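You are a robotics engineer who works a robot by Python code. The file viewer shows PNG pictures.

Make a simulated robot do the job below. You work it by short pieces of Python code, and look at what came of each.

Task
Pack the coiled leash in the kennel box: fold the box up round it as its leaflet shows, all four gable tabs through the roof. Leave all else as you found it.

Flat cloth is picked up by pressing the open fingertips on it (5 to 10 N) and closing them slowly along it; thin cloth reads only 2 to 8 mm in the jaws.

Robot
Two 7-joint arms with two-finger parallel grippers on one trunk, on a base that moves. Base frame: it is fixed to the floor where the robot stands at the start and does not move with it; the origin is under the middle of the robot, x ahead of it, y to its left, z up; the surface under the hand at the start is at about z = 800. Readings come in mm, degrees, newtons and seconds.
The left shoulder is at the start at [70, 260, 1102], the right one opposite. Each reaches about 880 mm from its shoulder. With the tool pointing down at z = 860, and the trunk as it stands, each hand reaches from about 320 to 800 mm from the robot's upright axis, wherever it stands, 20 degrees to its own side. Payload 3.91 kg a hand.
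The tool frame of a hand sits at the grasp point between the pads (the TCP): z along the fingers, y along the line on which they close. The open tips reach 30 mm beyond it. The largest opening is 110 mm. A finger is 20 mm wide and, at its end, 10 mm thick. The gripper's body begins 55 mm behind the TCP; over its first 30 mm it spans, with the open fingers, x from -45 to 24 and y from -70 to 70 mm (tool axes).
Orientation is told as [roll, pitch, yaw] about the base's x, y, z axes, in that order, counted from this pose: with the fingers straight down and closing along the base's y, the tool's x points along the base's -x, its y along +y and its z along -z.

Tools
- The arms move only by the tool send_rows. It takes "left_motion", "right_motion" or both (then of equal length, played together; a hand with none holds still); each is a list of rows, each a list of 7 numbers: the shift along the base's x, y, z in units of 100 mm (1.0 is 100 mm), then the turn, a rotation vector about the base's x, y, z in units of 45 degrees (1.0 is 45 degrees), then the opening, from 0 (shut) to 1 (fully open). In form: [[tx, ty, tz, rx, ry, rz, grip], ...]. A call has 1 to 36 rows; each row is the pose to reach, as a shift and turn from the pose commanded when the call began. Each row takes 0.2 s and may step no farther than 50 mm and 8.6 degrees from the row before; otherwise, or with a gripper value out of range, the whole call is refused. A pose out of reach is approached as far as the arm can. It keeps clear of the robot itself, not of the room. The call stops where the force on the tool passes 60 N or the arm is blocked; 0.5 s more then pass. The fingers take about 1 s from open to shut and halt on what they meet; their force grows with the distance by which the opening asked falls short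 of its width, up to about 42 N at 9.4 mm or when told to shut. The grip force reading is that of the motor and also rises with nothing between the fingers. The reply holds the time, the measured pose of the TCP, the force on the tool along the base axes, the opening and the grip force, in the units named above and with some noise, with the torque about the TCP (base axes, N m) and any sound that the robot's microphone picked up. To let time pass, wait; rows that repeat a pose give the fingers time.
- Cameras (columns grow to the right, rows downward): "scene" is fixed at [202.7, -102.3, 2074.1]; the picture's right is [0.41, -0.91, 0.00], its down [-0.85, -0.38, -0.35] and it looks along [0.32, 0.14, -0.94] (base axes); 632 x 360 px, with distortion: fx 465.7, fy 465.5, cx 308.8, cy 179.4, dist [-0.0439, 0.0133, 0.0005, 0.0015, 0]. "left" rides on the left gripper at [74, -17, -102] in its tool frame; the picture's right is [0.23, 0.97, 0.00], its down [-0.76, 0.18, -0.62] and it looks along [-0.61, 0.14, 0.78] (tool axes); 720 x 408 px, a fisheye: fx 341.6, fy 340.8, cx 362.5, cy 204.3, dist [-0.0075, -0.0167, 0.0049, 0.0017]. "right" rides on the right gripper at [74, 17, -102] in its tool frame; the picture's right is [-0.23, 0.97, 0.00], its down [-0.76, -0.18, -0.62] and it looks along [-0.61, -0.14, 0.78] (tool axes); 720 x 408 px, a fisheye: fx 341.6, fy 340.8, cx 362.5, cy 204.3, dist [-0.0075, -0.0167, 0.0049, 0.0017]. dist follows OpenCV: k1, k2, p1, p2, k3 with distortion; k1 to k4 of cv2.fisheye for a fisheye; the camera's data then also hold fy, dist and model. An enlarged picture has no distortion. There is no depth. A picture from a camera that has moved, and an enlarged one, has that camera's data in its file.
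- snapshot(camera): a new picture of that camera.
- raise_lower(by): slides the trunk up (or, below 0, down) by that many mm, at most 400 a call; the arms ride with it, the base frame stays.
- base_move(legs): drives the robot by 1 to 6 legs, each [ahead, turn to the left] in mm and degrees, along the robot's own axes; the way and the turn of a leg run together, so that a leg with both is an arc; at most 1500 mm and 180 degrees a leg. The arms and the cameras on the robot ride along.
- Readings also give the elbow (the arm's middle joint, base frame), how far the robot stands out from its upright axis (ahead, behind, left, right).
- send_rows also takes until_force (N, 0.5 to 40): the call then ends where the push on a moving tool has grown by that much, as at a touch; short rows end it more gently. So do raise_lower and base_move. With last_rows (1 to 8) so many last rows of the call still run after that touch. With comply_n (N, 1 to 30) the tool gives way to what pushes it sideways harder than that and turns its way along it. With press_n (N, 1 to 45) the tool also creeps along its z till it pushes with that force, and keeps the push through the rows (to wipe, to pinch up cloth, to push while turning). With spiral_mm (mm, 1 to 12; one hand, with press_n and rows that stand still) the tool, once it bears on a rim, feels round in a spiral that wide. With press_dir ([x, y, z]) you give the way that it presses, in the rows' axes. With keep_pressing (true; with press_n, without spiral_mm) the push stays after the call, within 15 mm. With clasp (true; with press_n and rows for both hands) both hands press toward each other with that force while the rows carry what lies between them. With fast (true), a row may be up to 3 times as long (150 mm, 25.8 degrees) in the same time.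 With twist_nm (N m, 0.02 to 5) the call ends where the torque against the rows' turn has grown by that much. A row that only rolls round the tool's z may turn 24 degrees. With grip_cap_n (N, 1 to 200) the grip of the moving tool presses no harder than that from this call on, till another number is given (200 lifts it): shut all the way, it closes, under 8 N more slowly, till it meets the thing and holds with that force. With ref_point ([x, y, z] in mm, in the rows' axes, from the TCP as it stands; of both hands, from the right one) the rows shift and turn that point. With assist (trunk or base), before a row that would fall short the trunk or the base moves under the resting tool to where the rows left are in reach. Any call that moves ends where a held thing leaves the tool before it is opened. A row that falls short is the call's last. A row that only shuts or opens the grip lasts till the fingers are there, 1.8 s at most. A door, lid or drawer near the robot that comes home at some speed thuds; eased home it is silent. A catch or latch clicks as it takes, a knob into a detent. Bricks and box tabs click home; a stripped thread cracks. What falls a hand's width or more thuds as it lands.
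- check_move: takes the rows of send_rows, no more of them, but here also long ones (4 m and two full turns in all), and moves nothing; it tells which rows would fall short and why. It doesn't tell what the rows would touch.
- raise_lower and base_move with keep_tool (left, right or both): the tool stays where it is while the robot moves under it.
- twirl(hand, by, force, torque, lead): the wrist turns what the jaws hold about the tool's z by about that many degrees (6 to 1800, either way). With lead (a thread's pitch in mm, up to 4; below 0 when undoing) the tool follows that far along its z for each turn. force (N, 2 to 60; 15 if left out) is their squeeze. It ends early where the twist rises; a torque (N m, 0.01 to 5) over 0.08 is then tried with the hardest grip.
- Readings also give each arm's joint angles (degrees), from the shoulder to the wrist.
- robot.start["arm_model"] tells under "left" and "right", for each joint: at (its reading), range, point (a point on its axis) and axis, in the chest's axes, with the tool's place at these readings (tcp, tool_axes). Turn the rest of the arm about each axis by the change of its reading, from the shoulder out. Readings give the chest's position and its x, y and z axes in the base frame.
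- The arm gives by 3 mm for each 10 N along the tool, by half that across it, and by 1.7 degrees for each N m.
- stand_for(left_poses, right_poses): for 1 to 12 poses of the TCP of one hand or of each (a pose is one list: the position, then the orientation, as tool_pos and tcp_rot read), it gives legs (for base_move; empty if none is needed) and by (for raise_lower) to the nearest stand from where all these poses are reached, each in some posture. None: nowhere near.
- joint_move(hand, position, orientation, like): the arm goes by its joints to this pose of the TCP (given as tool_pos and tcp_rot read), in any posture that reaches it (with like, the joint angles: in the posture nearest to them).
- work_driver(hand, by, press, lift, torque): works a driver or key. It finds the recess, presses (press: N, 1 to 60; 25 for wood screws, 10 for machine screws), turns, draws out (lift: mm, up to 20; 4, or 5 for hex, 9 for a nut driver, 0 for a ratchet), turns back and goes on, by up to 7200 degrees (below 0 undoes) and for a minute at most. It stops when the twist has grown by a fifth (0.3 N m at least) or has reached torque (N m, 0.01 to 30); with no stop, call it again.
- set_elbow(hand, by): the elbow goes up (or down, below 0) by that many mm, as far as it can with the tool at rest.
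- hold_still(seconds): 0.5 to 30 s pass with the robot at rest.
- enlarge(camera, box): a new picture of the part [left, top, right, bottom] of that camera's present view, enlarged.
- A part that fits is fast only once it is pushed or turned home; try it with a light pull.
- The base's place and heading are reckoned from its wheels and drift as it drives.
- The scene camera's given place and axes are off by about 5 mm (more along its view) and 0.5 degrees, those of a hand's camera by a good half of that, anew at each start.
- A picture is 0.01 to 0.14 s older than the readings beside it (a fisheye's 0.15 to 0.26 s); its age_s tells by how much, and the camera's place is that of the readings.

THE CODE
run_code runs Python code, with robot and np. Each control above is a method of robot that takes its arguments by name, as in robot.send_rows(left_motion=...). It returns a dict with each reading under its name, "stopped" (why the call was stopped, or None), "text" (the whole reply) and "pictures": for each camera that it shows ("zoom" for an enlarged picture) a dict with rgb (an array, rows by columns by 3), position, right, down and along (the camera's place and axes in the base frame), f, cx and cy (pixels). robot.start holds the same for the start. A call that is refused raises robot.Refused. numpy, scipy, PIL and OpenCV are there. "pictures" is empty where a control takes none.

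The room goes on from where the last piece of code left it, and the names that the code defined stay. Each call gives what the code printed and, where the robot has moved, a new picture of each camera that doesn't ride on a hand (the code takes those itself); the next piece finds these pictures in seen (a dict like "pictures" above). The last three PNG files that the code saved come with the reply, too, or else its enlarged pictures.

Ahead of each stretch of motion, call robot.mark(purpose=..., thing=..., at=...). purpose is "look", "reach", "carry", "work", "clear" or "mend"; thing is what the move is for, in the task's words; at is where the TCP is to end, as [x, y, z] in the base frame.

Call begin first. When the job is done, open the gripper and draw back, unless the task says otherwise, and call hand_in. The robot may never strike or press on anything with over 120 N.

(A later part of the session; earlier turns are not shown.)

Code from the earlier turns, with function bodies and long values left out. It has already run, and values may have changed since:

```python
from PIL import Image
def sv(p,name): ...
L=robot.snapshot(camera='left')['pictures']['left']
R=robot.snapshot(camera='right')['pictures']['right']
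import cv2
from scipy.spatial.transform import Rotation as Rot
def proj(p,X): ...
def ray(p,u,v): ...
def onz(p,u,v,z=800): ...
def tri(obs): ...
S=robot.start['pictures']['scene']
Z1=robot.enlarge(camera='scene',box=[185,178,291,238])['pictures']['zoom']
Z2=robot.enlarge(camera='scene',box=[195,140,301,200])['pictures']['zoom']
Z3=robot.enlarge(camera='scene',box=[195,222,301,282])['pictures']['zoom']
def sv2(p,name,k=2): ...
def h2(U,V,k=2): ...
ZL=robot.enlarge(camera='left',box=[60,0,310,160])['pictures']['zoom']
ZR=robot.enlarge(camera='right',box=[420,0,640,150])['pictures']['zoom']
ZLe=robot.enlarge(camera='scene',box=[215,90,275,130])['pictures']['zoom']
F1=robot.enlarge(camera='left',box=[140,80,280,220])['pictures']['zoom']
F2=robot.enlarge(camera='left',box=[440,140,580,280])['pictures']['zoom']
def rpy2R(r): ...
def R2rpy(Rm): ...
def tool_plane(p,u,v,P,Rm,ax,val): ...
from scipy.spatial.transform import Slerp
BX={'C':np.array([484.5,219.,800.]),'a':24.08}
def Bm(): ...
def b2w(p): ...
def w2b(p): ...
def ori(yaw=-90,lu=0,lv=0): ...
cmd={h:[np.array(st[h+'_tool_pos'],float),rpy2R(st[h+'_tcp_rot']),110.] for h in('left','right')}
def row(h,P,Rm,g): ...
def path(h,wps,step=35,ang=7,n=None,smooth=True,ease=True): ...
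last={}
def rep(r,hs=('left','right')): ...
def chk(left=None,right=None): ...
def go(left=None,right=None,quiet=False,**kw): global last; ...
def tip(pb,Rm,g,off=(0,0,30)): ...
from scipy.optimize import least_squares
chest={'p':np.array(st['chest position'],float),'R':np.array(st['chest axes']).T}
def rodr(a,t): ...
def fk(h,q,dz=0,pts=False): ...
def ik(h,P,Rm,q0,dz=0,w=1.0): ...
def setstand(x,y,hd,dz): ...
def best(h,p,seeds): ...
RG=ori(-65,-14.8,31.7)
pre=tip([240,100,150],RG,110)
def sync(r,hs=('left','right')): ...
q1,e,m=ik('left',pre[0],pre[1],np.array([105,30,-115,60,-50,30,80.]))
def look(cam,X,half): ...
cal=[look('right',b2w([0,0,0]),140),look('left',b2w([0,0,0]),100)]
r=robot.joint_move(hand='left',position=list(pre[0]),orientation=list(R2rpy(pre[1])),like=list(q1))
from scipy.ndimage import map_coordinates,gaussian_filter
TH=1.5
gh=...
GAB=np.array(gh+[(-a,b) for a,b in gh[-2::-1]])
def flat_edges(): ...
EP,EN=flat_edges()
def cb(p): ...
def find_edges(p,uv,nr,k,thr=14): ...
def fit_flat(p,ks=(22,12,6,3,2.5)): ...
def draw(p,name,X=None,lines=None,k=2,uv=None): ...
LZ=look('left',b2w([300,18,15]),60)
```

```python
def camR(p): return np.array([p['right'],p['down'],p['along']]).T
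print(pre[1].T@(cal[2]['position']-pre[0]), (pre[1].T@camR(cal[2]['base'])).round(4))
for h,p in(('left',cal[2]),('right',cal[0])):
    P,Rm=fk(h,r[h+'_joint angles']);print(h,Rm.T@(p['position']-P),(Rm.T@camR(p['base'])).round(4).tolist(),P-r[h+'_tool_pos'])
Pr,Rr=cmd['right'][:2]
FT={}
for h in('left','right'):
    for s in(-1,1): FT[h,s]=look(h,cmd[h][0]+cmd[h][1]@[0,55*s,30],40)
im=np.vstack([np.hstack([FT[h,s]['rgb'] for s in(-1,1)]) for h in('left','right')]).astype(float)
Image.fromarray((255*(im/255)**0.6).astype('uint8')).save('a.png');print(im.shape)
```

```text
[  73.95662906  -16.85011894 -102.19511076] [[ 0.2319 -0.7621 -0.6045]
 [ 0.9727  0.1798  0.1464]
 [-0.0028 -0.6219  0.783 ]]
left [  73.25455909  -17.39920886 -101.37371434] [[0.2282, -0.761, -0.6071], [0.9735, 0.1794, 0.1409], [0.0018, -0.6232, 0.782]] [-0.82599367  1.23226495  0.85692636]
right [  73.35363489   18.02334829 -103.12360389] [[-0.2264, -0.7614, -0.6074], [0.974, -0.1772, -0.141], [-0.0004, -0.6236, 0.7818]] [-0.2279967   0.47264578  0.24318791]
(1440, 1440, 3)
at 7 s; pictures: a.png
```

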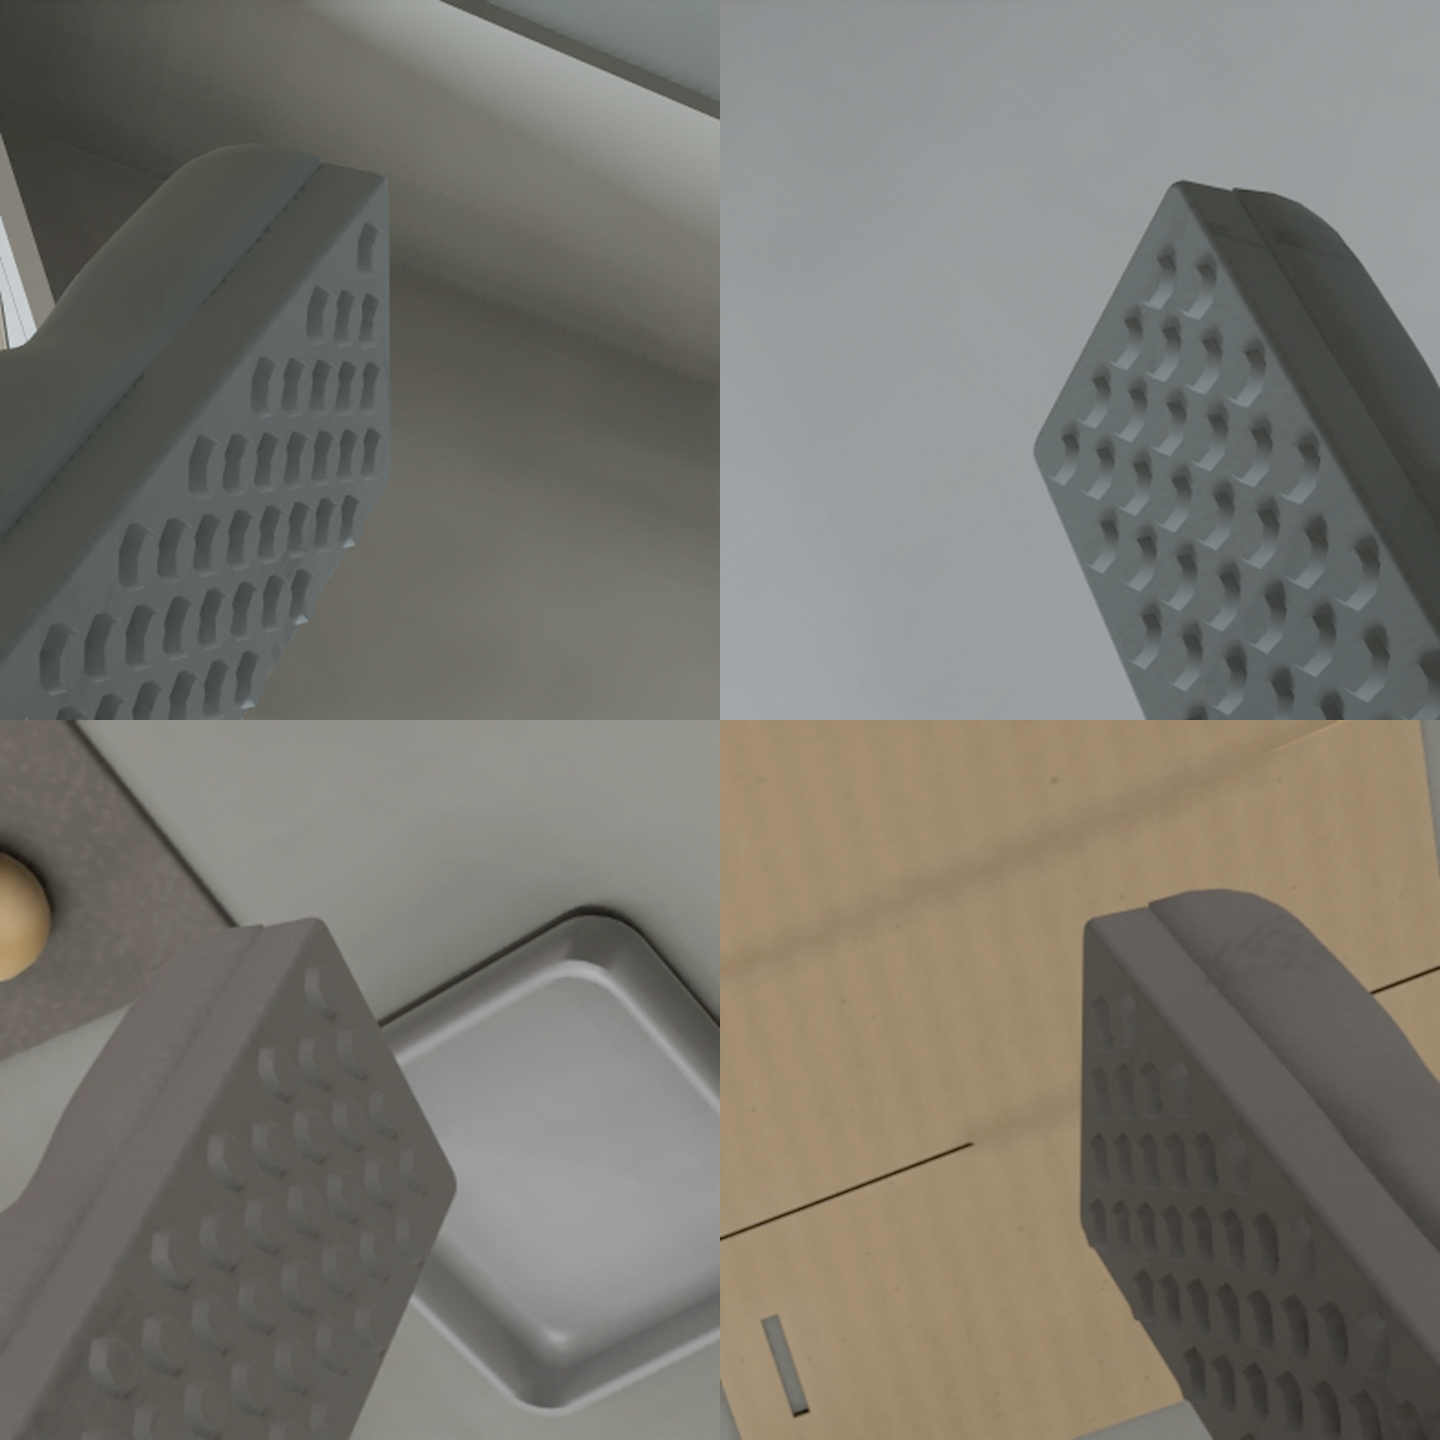

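```python
def nomcam(h):
    s=1 if h=='left' else -1
    rt=np.array([0.227*s,0.974,0]);rt/=np.linalg.norm(rt);al=np.array([-0.607,0.1415*s,0.782]);al-=rt*(al@rt);al/=np.linalg.norm(al)
    return np.array([74,-17*s,-102.]),np.array([rt,np.cross(al,rt),al]).T
def toolpose(p):
    c,Rc=nomcam(p['cam']);Rm=camR(p['base'])@Rc.T;return p['position']-Rm@c,Rm
CAL={c:np.zeros(6) for c in('left','right','scene')}
def cor(p,e=None):
    e=CAL[p['cam']] if e is None else e
    Rb=camR(p['base']);dR=Rot.from_rotvec(Rb@np.radians(e[3:])).as_matrix()
    q=dict(p);q['position']=p['position']+Rb@e[:3]
    for k in('right','down','along'): q[k]=dR@p[k]
    return q
FO={('left',-1):[(388,175),(390,485)],('left',1):[(458,179),(312,452)],('right',-1):[(319,195),(459,466)],('right',1):[(365,198),(360,504)]}
for p in (ZL,ZR): p['old']=True
views=[[Z1,Z2,Z3],[ZL],[ZR],[cal[0]],[cal[1]],[cal[2],cal[3]]]
C00=BX['C'].copy();A00=BX['a']
def bundle(views,ztab=None):
    def f(x):
        E={'left':x[0:6],'right':x[6:12],'scene':x[12:18]};out=[x[0:3]/2.2,x[3:6]/.25,x[6:9]/2.2,x[9:12]/.25,x[12:15]/[4,4,8],x[15:18]/.45]
        Rb=Rot.from_euler('z',A00+x[21],degrees=True).as_matrix();sc=1+x[22]/100
        out+=[x[23:26]/[2,2,.4],x[26:29]/[.3,.4,.5]]
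        if ztab is not None: out.append([(C00[2]+x[20]-ztab)/.3])
        for i,vs in enumerate(views):
            n=x[29+6*i:35+6*i];out.append(n/([.5]*3+[.06]*3))
            for p in vs:
                P,q,nr=p['obs'];X=C00+x[18:21]+(P*[sc,sc,1])@Rb.T
                if p.get('old'): X=Rot.from_euler('z',x[25],degrees=True).apply(X)+[x[23],x[24],0]
                out.append(((proj(cor(p,E[p['cam']]+n),X)-q)*nr).sum(1)/1.2)
        for (h,s),uv in FO.items():
            p=FT[h,s];P,Rm=toolpose(p)
            X=P+np.array([[9.8+x[26],s*(55.7+x[27]),30+x[28]],[-9.8-x[26],s*(55.7+x[27]),30+x[28]]])@Rm.T
            out.append((proj(cor(p,E[h]),X)-np.array(uv)).ravel()/4)
        return np.concatenate(out)
    s=least_squares(f,np.zeros(29+6*len(views)));x=s.x;sd=np.sqrt(np.diag(np.linalg.inv(s.jac.T@s.jac)))
    for n,a,b in(('left',0,6),('right',6,12),('scene',12,18),('box',18,23),('old',23,26),('fing',26,29)): print(n,x[a:b].round(2),sd[a:b].round(2))
    print(x[29:].reshape(-1,6).round(2),s.cost,(s.fun[-16:]*4).round(1))
    return x
np.set_printoptions(suppress=True,linewidth=200)
x=bundle(views)
```

```text
left [-0.61  2.88 -0.86  0.01  0.04  0.11] [0.21 0.33 0.66 0.05 0.06 0.05]
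right [ 0.06  2.85 -1.61  0.02 -0.23 -0.49] [0.25 0.36 0.67 0.07 0.07 0.06]
scene [-0.39  7.45  9.16 -0.07 -0.09 -0.41] [2.26 2.23 1.6  0.11 0.11 0.09]
box [-1.63 -2.16  0.7   0.41 -0.95] [0.51 0.42 0.81 0.07 0.12]
old [-0.06  0.26 -0.02] [0.61 0.69 0.06]
fing [ 0.06  0.65 -0.07] [0.1  0.25 0.47]
[[-0.01  0.12  0.04 -0.   -0.   -0.01]
 [-0.52  0.16  0.33 -0.04  0.02 -0.02]
 [ 0.31 -0.5  -0.2   0.02  0.02 -0.02]
 [-0.73 -0.17  0.    0.01 -0.04 -0.05]
 [-0.54 -0.35  0.    0.06  0.13  0.03]
 [ 1.21  0.7  -0.73 -0.03 -0.14 -0.  ]] 77.63068124606811 [ 0.8  0.6  0.6 -0.3 -1.8 -0.7 -0.3 -0.9  0.1 -1.2 -0.3 -2.4  0.5  2.1  1.3  4.6]
at 7 s; pictures: none, as the robot has not moved
```

```python
def apply(x):
    global SC
    CAL.update(left=x[0:6],right=x[6:12],scene=x[12:18]);BX['C']=C00+x[18:21];BX['a']=A00+x[21];SC=1+x[22]/100
apply(x);ZLe['cam']='scene';ZLe['base']=S
for a,b,c in [((346,329),(775,1238),(109,199))]:
    X,res=tri([(cor(ZLe),*a),(cor(ZR),*h2(*b)),(cor(LZ),*c)]);print(w2b(X),res)
# letters D (bottom-left) and H (top-right)
for a,c in [((355,245),(146,418)),((261,98),(521,479))]:
    X,res=tri([(cor(ZLe),*a),(cor(LZ),*c)]);print(w2b(X),res)
z0=BX['C'][2]
print([w2b(onz(cor(ZLe),*a,z=z0+z)).round(1) for a,z in [((346,329),0),((394,309),0),((235,82),27),((285,62),27),((188,190),22),((428,190),20)]])
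print([w2b(onz(cor(LZ),*a,z=z0+z)).round(1) for a,z in [((109,199),0),((612,335),0),((78,400),26),((603,450),24)]])
```

```text
[256.41301426   7.55765647   0.49762698] [0.624860668245662, 1.0739087886967245, 1.0469169219045797]
[272.72589399   1.06945122  29.93935729] [0.0037197658817164905, 0.003719765881823133]
[328.30897229  35.29581821  30.63701909] [0.38528534389222696, 0.3852853438924726]
[array([256.6,   7. ,  -0. ]), array([264.2,  -9.1,   0. ]), array([337.1,  45.2,  27. ]), array([344.9,  28.5,  27. ]), array([298.1,  59.8,  22. ]), array([299.1, -21.5,  20. ])]
[array([255.7,   8.2,   0. ]), array([337.7,  44.5,   0. ]), array([263.8,  -8.1,  26. ]), array([337.9,  44.3,  24. ])]
at 7 s; pictures: none, as the robot has not moved
```

```python
RG=ori(-65.5,-14.5,31.8)
g=tip([302.3,13.7,10.5],RG,110)
robot.mark(purpose='reach',thing='coiled leash',at=list(g[0]))
ps=path('left',[tip([294,32,62],RG,110),g],step=28)
chk(left=ps)
r=go(left=ps)
r=go(left=[(g[0],RG,60)],grip_cap_n=25)
p=look('left',b2w([300,18,15]),170);sv(p,'a.png')
```

```text
every row is in reach
t 8.6 stopped: None
  left tcp [295.9  29.1  33.8] tip [303.   13.4   9.2] err [ 0.8 -0.3 -1.3] [ 0.   0.  -0.2] F [-0.6  0.4 -0.2] w 110.0 0.0 J [  89    7 -124   20  -34   46   80]
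  right tcp [ -85.  -102.1  333.9] tip [ -85.  -102.1  303.9] err [ 0.3 -0.3 -0.8] [0. 0. 0.] F [ 0.3 -0.1  0.7] w 110.1 0.0 J [ 149   -2 -122   92  -51   58 -172]
   ["left joints allow a turn about the tool's z of: [280.0, -90.0]"]
t 10.0 stopped: None
  left tcp [296.2  28.8  33.9] tip [303.3  13.2   9.3] err [ 1.1 -0.5 -1.2] [ 0.   0.  -0.2] F [-0.8 -0.2 -0.1] w 87.1 22.2 J [  88    7 -125   19  -34   46   81]
  right tcp [ -85.2 -102.   334. ] tip [ -85.2 -102.   304. ] err [ 0.1 -0.3 -0.7] [0. 0. 0.] F [ 0.2 -0.2  0.3] w 110.1 0.1 J [ 149   -2 -122   92  -51   58 -172]
   ["left joints allow a turn about the tool's z of: [280.0, -90.0]"]
at 10 s; pictures: scene, a.png
```

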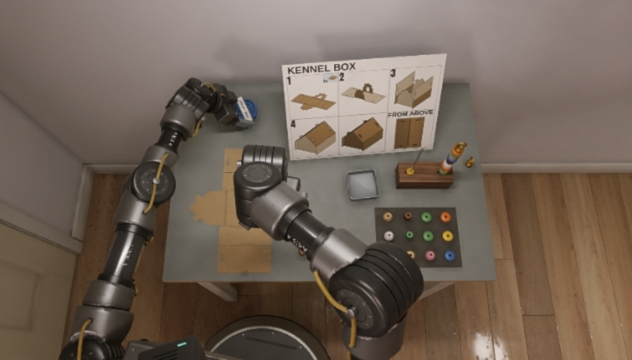

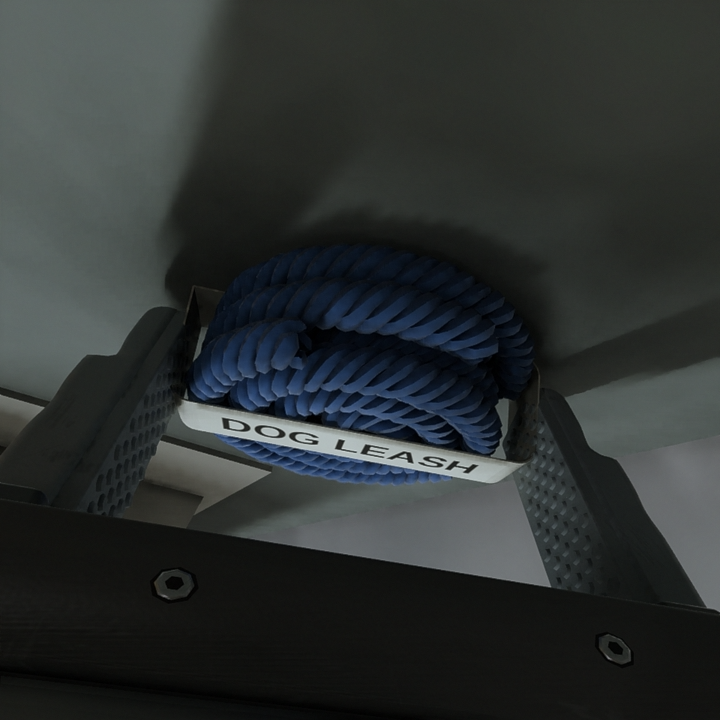

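```python
RH=ori(-90,0,35)
robot.mark(purpose='carry',thing='coiled leash',at=list(tip([0,-4,12],RH,60)[0]))
pl_=path('left',[tip([285,13,48],RG,60),tip([40,-2,52],RH,60),tip([0,-4,19],RH,60)],n=16)
RR0=ori(-90,0,3)
pr_=path('right',[tip([-15,-180,120],ori(-75,0,0),0),tip([0,-180,14],RR0,0)],n=16)
chk(left=pl_,right=pr_)
r=go(left=pl_,right=pr_)
c4=look('right',b2w([0,-130,0]),130);c5=look('left',b2w([0,60,0]),170)
sv(c4,'a.png');sv(c5,'b.png')
```

```text
every row is in reach
t 13.8 stopped: None
  left tcp [ 1.8 13.8 44.1] tip [ 1.9 -3.3 19.5] err [1.8 0.6 0.5] [ 0.1 -0.1  0.2] F [0.1 0.2 0.1] w 87.1 21.9 J [  93   39 -103  111  -44    2   84]
  right tcp [   0.2 -179.4   43.2] tip [   0.2 -181.    13.2] err [ 0.2 -0.9 -0.8] [-0.2 -0.   0. ] F [0.6 0.5 0. ] w 0.0 32.3 J [ 111    0 -127   86  -58   22 -107]
   ["left joints allow a turn about the tool's z of: [260.0, -90.0]", "right joints allow a turn about the tool's z of: [290.0, -70.0]"]
at 14 s; pictures: scene, a.png, b.png
```

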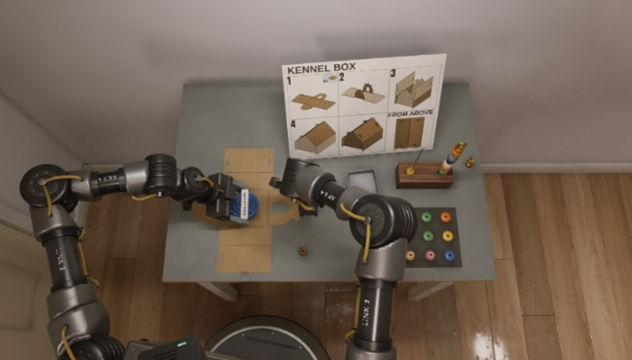

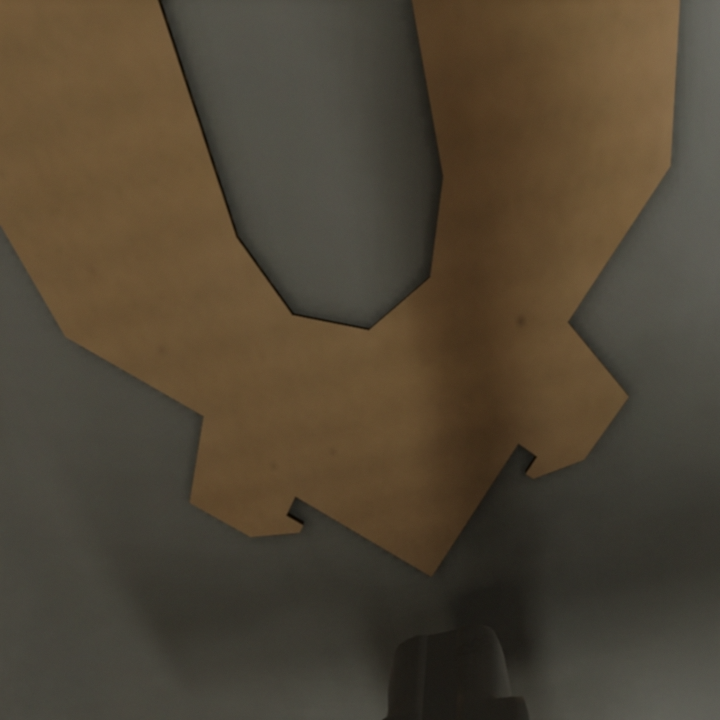

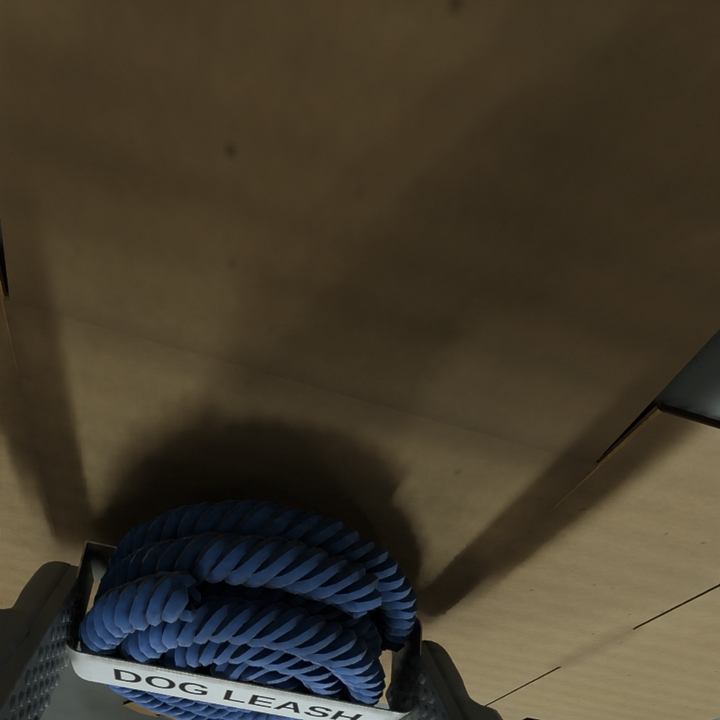

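```python
print('apex',w2b(onz(cor(c4),432,576,BX['C'][2]+1.5)),[w2b(toolpose(p)[0]+toolpose(p)[1][:,2]*30).round(1) for p in(c4,c5)])
def rel(h,d,n=1,g=None):
    P,Rm,G=cmd[h];return [(P+Bm()@np.array(d,float)*(i+1)/n,Rm,G if g is None else g) for i in range(n)]
r=go(left=path('left',[tip([-1,-4,14],RH,60)],n=2,ease=False)+[tip([-1,-4,z],RH,60) for z in np.arange(12.5,3,-1.2)],until_force=11)
robot.mark(purpose='reach',thing='door gable of the kennel box',at=list(tip([0,-175,0],RR0,0)[0]))
r=go(right=[tip([0,-178,z],RR0,0) for z in [9,5,3.5,2.5,1.8,1.1,.4,-.3,-1,-1.7,-2.4,-3.1]],until_force=2)
```

```text
apex [  -0.43984308 -165.09213825    1.5       ] [array([   0.5, -180.6,   14.8]), array([ 0.2, -2.3, 20.2])]
t 16.3 stopped: stopped in row 10 (left hand): the force on the tool changed by as much as was asked; the commanded pose now lies on the row's line, as far along as the tool got
  left tcp [-0.7 13.4 36.3] tip [-0.6 -3.7 11.7] err [0.3 0.2 7.6] [0.1 0.  0.1] F [-0.2  0.7  0.8] w 87.1 22.0 J [  92   39 -103  111  -44    1   83]
  right tcp [   0.2 -179.3   43.6] tip [   0.3 -180.9   13.6] err [ 0.2 -0.8 -0.4] [-0.1 -0.1  0. ] F [0.2 0.8 0.8] w 0.0 32.6 J [ 111    0 -127   86  -58   22 -107]
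   ["left joints allow a turn about the tool's z of: [260.0, -90.0]", "stopped in row 10 (left hand): the force on the tool changed by as much as was asked; the commanded pose now lies on the row's line, as far along as the tool got"]
t 19.0 stopped: stopped in row 11 (right hand): the force on the tool changed by as much as was asked; the commanded pose now lies on the row's line, as far along as the tool got
  left tcp [-0.8 12.7 35.8] tip [-0.8 -4.4 11.2] err [-0.1 -0.7 -0.5] [-0.   0.1 -0.1] F [ 0.  -0.1  0.1] w 87.1 22.2 J [  92   39 -103  111  -44    1   83]
  right tcp [   1.2 -177.4   29.4] tip [   1.2 -179.    -0.6] err [ 1.2 -1.   2.5] [-0.1 -0.   0. ] F [-0.5 -1.   0.7] w 0.0 32.1 J [ 109    0 -128   86  -57   21 -106]
   ["right joints allow a turn about the tool's z of: [290.0, -70.0]", "stopped in row 11 (right hand): the force on the tool changed by as much as was asked; the commanded pose now lies on the row's line, as far along as the tool got"]
at 19 s; pictures: scene
```

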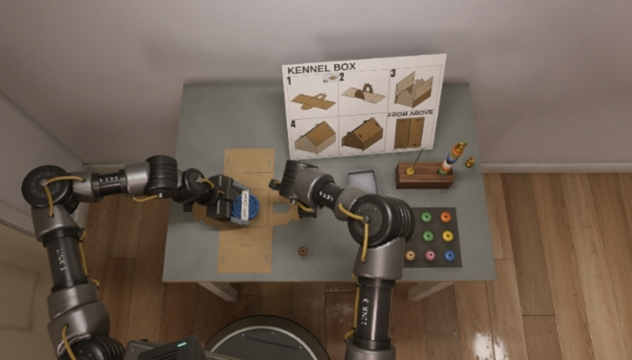

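```python
import re
def go(left=None,right=None,quiet=False,**kw):
    global last
    d={h:ps for h,ps in(('left',left),('right',right)) if ps}
    r=robot.send_rows(**{h+'_motion':[row(h,*p) for p in ps] for h,ps in d.items()},**kw)
    m=re.search(r'in row (\d+)',r['stopped'] or '')
    for h,ps in d.items():
        al=[tuple(cmd[h])]+list(ps);Pm=np.array(r[h+'_tool_pos'],float)
        if m and "row's line" in r['stopped']:
            i=int(m.group(1));b=None
            for j in range(max(1,i-6),i+1):
                a,c=al[j-1],al[j];e=c[0]-a[0];t=np.clip((Pm-a[0])@e/max(e@e,1e-9),0,1);q=a[0]+t*e;dd=np.linalg.norm(q-Pm)
                if b is None or dd<b[0]: b=(dd,q,Slerp([0,1],Rot.from_matrix([a[1],c[1]]))(t).as_matrix(),c[2])
            cmd[h]=list(b[1:])
        elif r['stopped'] or 'comply_n' in kw: cmd[h]=[Pm,rpy2R(r[h+'_tcp_rot']),ps[-1][2]]
        elif 'press_n' in kw:
            n=np.array(kw.get('press_dir',ps[-1][1][:,2]),float);n/=np.linalg.norm(n)
            cmd[h]=[ps[-1][0]+n*((Pm-ps[-1][0])@n),ps[-1][1],ps[-1][2]]
        else: cmd[h]=[np.array(ps[-1][0]),ps[-1][1],ps[-1][2]]
    chest['p']=np.array(r['chest position'],float)
    if not quiet: rep(r)
    last=r
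    return r
cmd['left']=list(tip([-1,-4,11.5],RH,60));cmd['right']=list(tip([0,-178,-0.3],RR0,0))
robot.mark(purpose='work',thing='door gable of the kennel box',at=list(tip([0,-35,85],ori(-90,0,-35),0)[0]))
r=go(left=rel('left',[0,0,0],3),press_n=18,press_dir=[0,0,-1],keep_pressing=True)
r=go(right=[tip([0,v,-1.0],RR0,0) for v in [-177,-175,-173.5,-172.5]])
p=look('right',b2w([0,-165,0]),45);sv(p,'a.png')
p=look('left',b2w([0,-165,0]),45);sv(p,'b.png')
```

```text
t 19.7 stopped: None
  left tcp [-0.7 12.8 35.7] tip [-0.7 -4.4 11.1] err [ 0.3 -0.4  0. ] [0.1 0.1 0. ] F [-1.2  2.1 17.8] w 87.1 22.0 J [  92   39 -103  111  -44    1   83]
  right tcp [  -1.2 -176.9   31. ] tip [  -1.1 -178.6    1. ] err [-1.2 -0.4  1.3] [-0.3 -0.2  0. ] F [-0.5  0.7 -0.1] w 0.0 32.3 J [ 109    0 -128   86  -57   21 -106]
   ["left joints allow a turn about the tool's z of: [260.0, -90.0]"]
t 20.7 stopped: None
  left tcp [-0.8 12.9 35.7] tip [-0.8 -4.4 11.1] err [ 0.2 -0.4  0. ] [-0.  -0.   0.1] F [-1.   3.2 16.3] w 87.1 23.0 J [  92   39 -103  111  -44    2   83]
  right tcp [  -0.  -173.6   30.1] tip [   0.1 -175.4    0.2] err [-0.  -2.6  1.1] [-0.5 -0.2  0. ] F [-0.4 -6.3  2.5] w 0.0 32.7 J [ 109   -1 -128   85  -57   21 -106]
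   ["right joints allow a turn about the tool's z of: [290.0, -70.0]"]
at 21 s; pictures: scene, a.png, b.png
```

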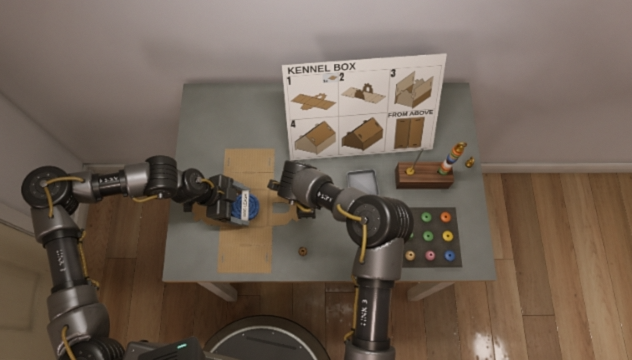

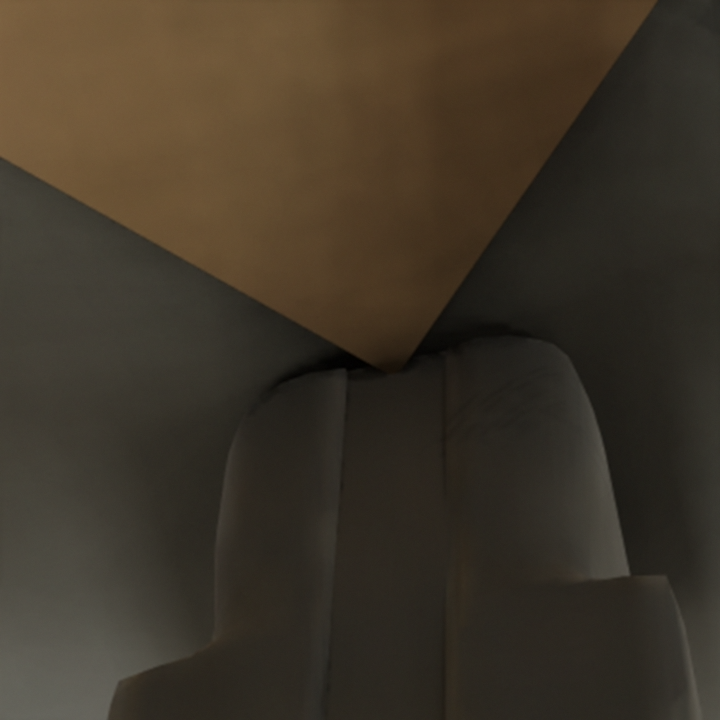

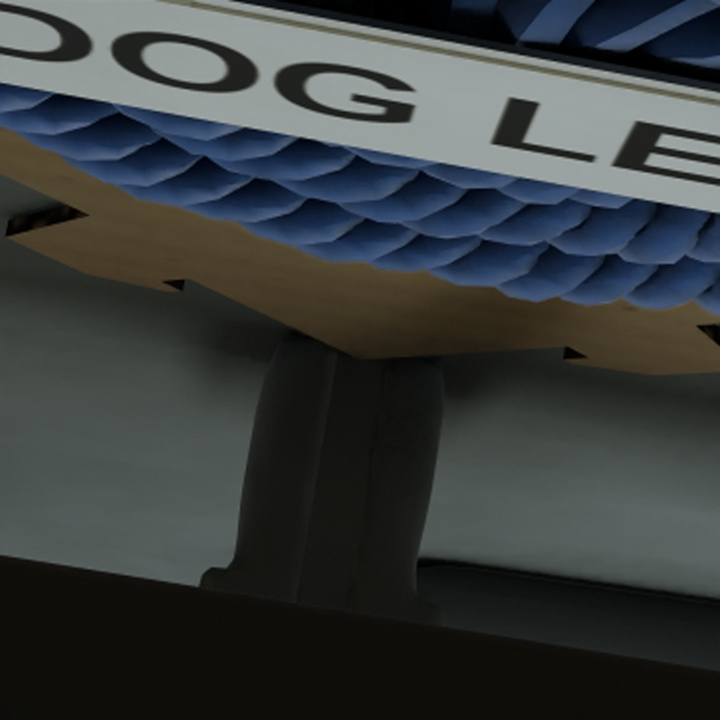

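```python
HV=60.4;HU=54.1;GH=104.5
def gpose(s,th,rr,beta,g=0,u=0):
    """s=-1 right gable, +1 left; contact edge of the shut fingers at radius rr, angle th; beta: outward lean"""
    t=np.radians(th);return tip([u,s*(HV+rr*np.cos(t)),rr*np.sin(t)],ori(-90,0,s*beta),g,off=(-10*s,0,30))
ps=[gpose(-1,th,102.1,-3+max(0,th-12)*0.4) for th in [1.5,4,8,13,18,24,30,36,42]]
r=go(right=ps)
p=look('right',cmd['right'][0]+30*cmd['right'][1][:,2],70);sv(p,'a.png')
p=look('scene',b2w([0,-40,30]),60);sv2(p,'b.png')
```

```text
t 23.6 stopped: None
  left tcp [-0.8 12.9 35.6] tip [-0.8 -4.4 11.1] err [ 0.2 -0.4 -0.1] [-0.2 -0.   0. ] F [-1.4  1.8 16.8] w 87.1 22.1 J [  92   39 -103  111  -44    1   83]
  right tcp [   1.1 -152.6   96.8] tip [   1.1 -148.2   67.1] err [ 1.1 -1.8  0.4] [-0.5 -0.   0. ] F [ 0.6 -0.2  0.1] w 0.0 32.2 J [ 113    6 -120   88  -54   27 -106]
   ["right joints allow a turn about the tool's z of: [290.0, -80.0]"]
at 24 s; pictures: scene, a.png, b.png
```

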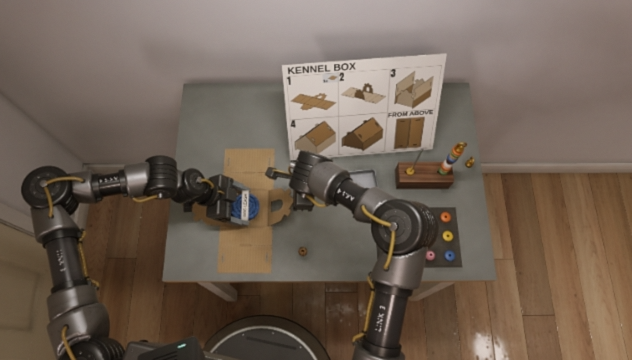

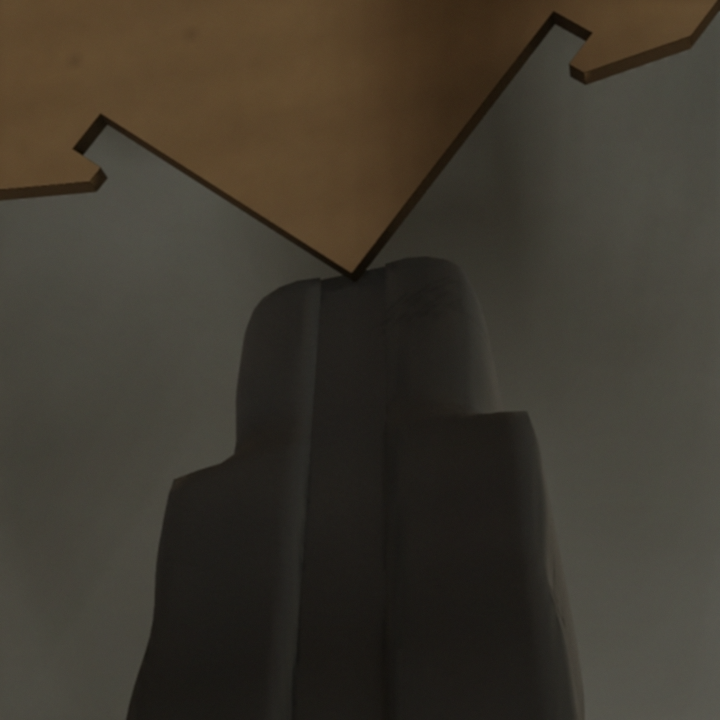

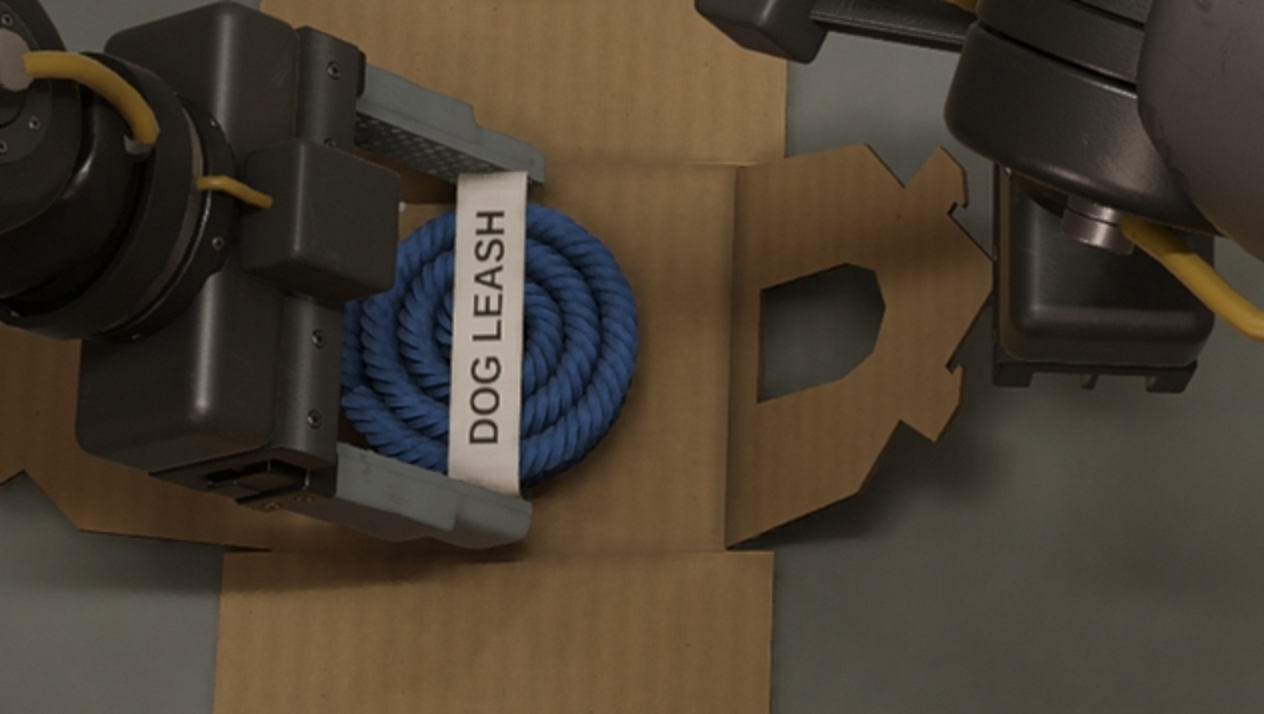

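```python
ps=[gpose(-1,*a) for a in [(47,100.5,13),(54,97,18),(63,93,23),(74,90,27),(86,90,30),(97,90,32),(105,90,33),(108,90,33)]]
chk(right=ps)
r=go(right=ps)
g1=look('right',b2w([0,-45,70]),110);sv(g1,'a.png')
g2=look('scene',b2w([0,-45,50]),53);sv2(g2,'b.png')
```

```text
every row is in reach
t 25.5 stopped: None
  left tcp [-0.8 12.9 35.6] tip [-0.8 -4.4 11.1] err [ 0.2 -0.4 -0.1] [-0.2 -0.   0. ] F [-0.8  2.1 16.6] w 87.1 22.7 J [  92   39 -103  111  -44    1   83]
  right tcp [ -0.4 -57.9 105.1] tip [ -0.3 -41.6  79.9] err [-0.4 -0.6 -0.2] [-0.2 -0.2 -0. ] F [ 0.3 -0.9  0.2] w 0.0 32.4 J [ 104   11 -108   89  -41   24 -102]
   ["right joints allow a turn about the tool's z of: [290.0, -90.0]"]
at 25 s; pictures: scene, a.png, b.png
```

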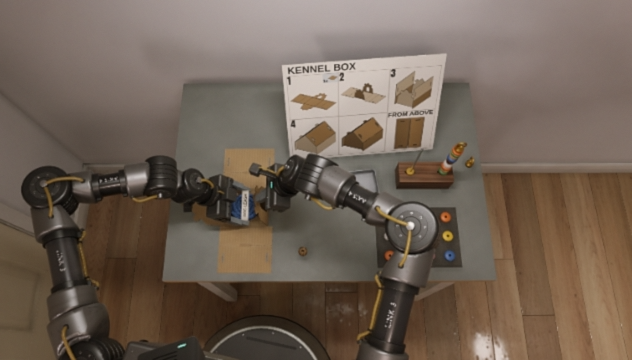

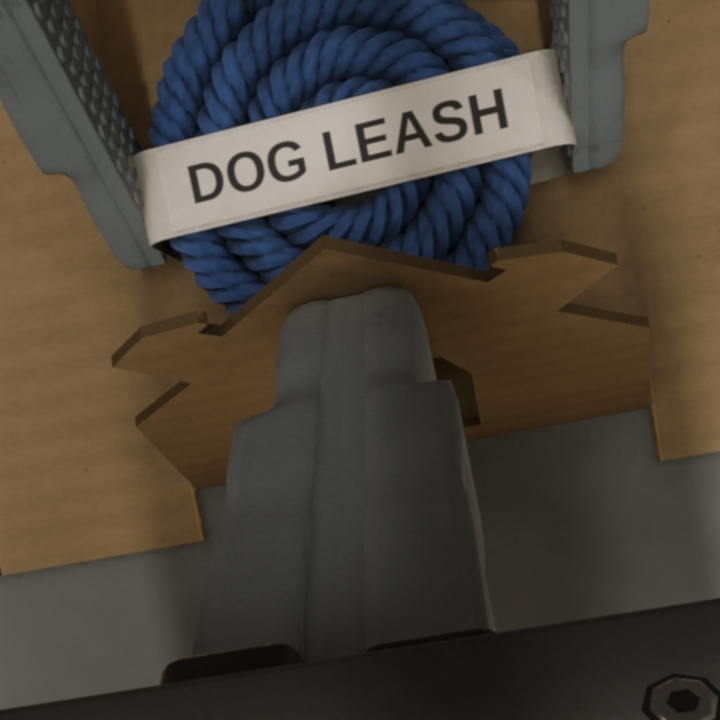

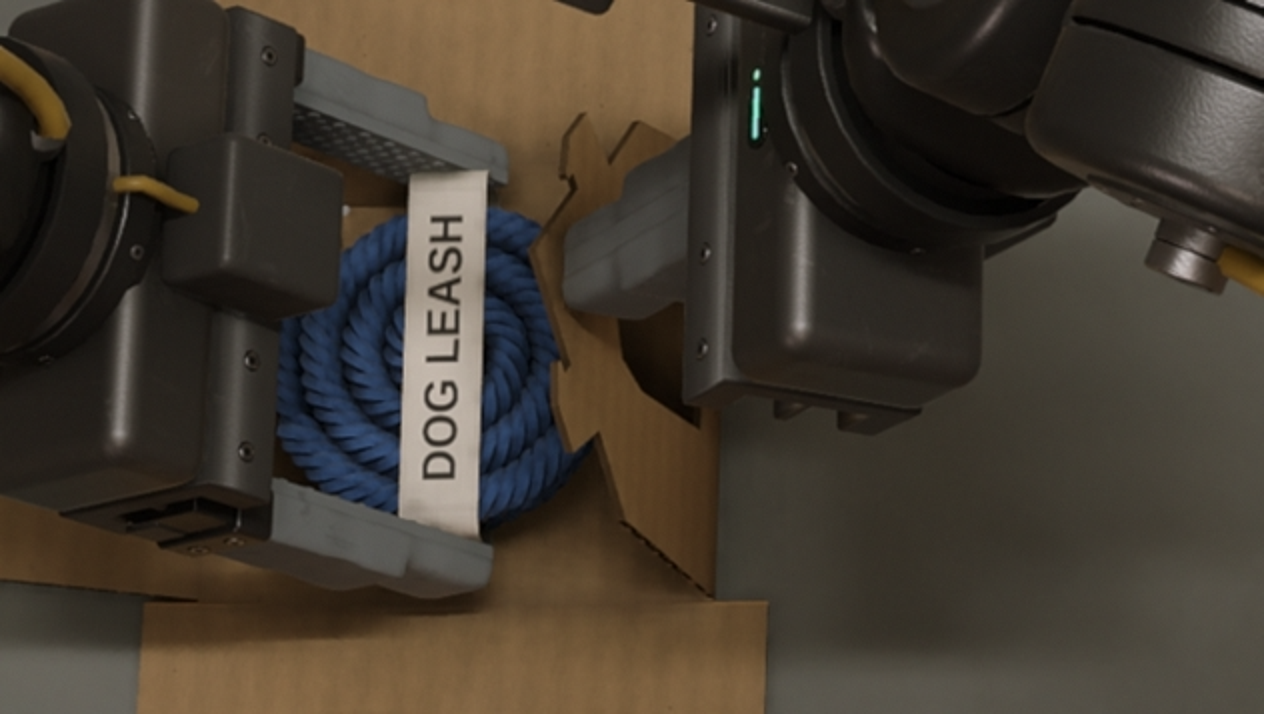

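```python
GB=GAB*SC
def gab3(s,th,pts=None,side=0):
    """side +1 inner face, -1 outer face"""
    pts=GB if pts is None else np.atleast_2d(pts);t=np.radians(th);o=side*TH/2
    return np.c_[pts[:,0],s*(HV+pts[:,1]*np.cos(t)-o*np.sin(t)),TH/2+pts[:,1]*np.sin(t)+o*np.cos(t)]
def gang(p,s,obs,th0=90):
    out=[]
    for pt,side,uv in obs:
        f=lambda x:proj(cor(p),b2w(gab3(s,x[0],pt,side)[0]))-uv
        so=least_squares(f,[th0]);out.append((round(so.x[0],2),np.round(so.fun,1)))
    return out
print(gang(g1,-1,[((0,GH),1,(325,237)),((-40.26,80.7),-1,(113,367)),((40.26,80.7),-1,(618,263))]))
r=go(right=[gpose(-1,a,90,33) for a in (100,90,80,76)])
g1=look('right',b2w([0,-65,80]),110);sv(g1,'a.png')
g2=look('scene',b2w([0,-45,50]),53);sv2(g2,'b.png')
```

```text
[(np.float64(106.96), array([-7.6,  1.1])), (np.float64(106.87), array([-5.9,  0.6])), (np.float64(106.87), array([-4.9,  1. ]))]
t 26.6 stopped: None
  left tcp [-0.8 12.9 35.6] tip [-0.8 -4.4 11.1] err [ 0.2 -0.4 -0.1] [-0.2 -0.   0. ] F [-1.   1.2 16.2] w 87.1 22.0 J [  92   39 -103  111  -44    1   83]
  right tcp [   0.2 -107.9  108. ] tip [  0.3 -91.7  82.8] err [ 0.2 -1.   1. ] [-0.2 -0.3  0. ] F [-0.3 -0.7  0.5] w 0.0 32.4 J [ 105   16 -110   91  -42   26 -106]
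   ["right joints allow a turn about the tool's z of: [290.0, -80.0]"]
at 27 s; pictures: scene, a.png, b.png
```

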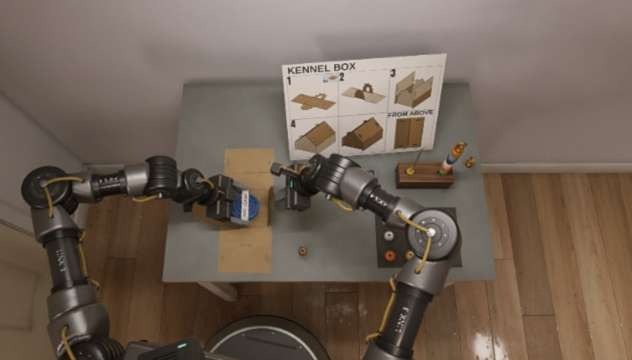

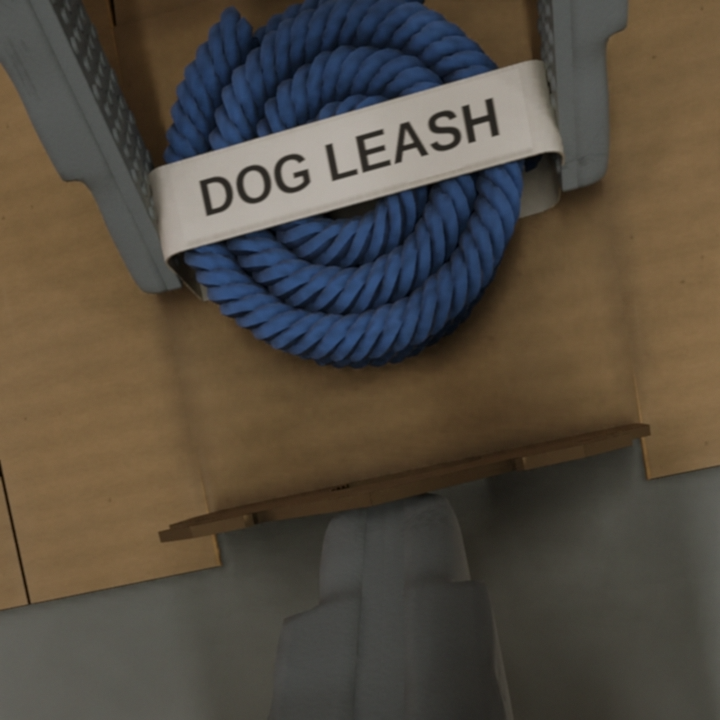

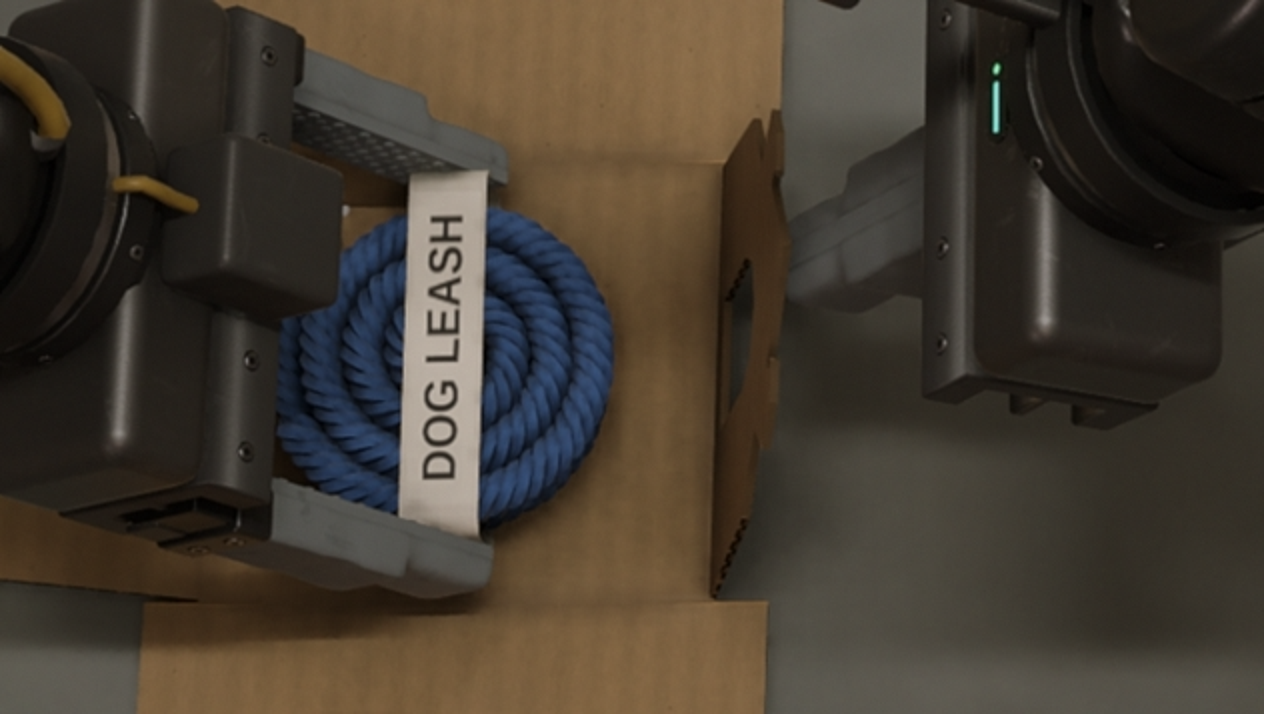

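```python
r=go(right=[gpose(-1,a,90,33) for a in (69,61,55)])
g1=look('right',b2w([0,-85,80]),110);sv(g1,'a.png')
g2=look('scene',b2w([0,-65,50]),53);sv2(g2,'b.png')
```

```text
t 27.7 stopped: None
  left tcp [-0.8 12.9 35.6] tip [-0.8 -4.5 11.1] err [ 0.2 -0.4 -0.1] [-0.3 -0.   0. ] F [-0.9  3.3 17.5] w 87.1 22.5 J [  91   39 -103  111  -44    1   83]
  right tcp [  -0.1 -138.9   94. ] tip [   0.  -122.7   68.8] err [-0.1 -2.2  0.6] [-0.3 -0.2 -0. ] F [-0.4 -0.4  0.3] w 0.0 32.7 J [ 104   20 -112   92  -41   27 -110]
   ["right joints allow a turn about the tool's z of: [300.0, -80.0]"]
at 28 s; pictures: scene, a.png, b.png
```

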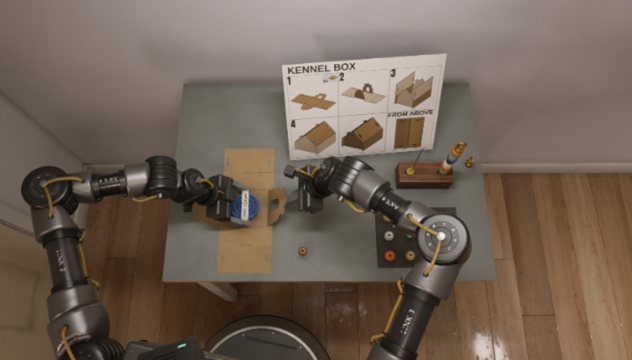

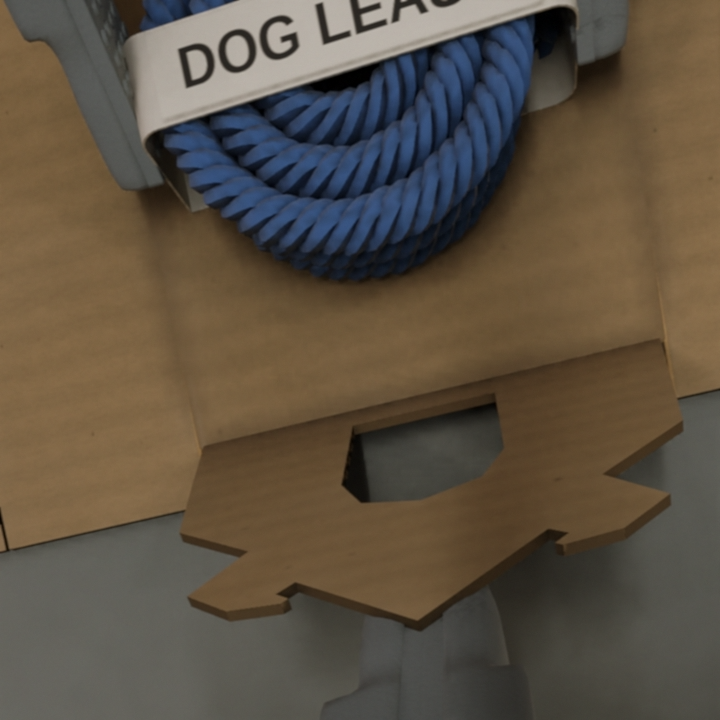

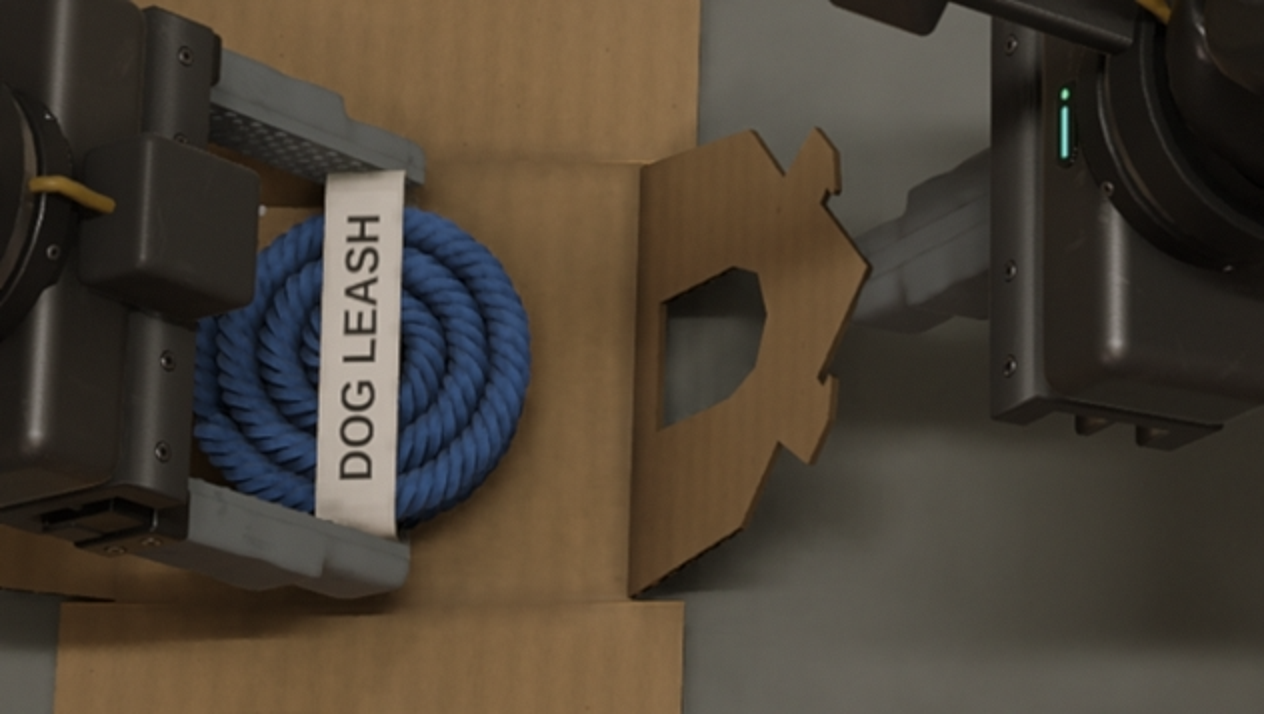

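```python
print(gang(g1,-1,[((0,GH),1,(419,621)),((-40.26,80.7),1,(190,596)),((40.26,80.7),1,(670,495))]))
print(gang(g2,-1,[((0,GH),1,h2(868,268)),((-40.26,80.7),1,h2(808,463)),((40.26,80.7),1,h2(817,127))]))
P,Rm=toolpose(g1);T=w2b(P+Rm@[10,0,30]);print(T,np.degrees(np.arctan2(T[2],-T[1]-HV)))
p=look('right',b2w([0,-115,85]),40);sv(p,'a.png')
p=look('left',b2w([0,-85,50]),120);sv(p,'b.png')
```

```text
[(np.float64(54.55), array([ 0.1, -0. ])), (np.float64(54.56), array([ 0.4, -0.2])), (np.float64(54.34), array([-1.7,  0.1]))]
[(np.float64(54.78), array([ 0.5, -2.3])), (np.float64(54.88), array([ 0.2, -1. ])), (np.float64(54.3), array([ 0.3, -1.3]))]
[   0.4157984  -113.88741424   73.54509501] 53.97258971693704
at 28 s; pictures: a.png, b.png
```

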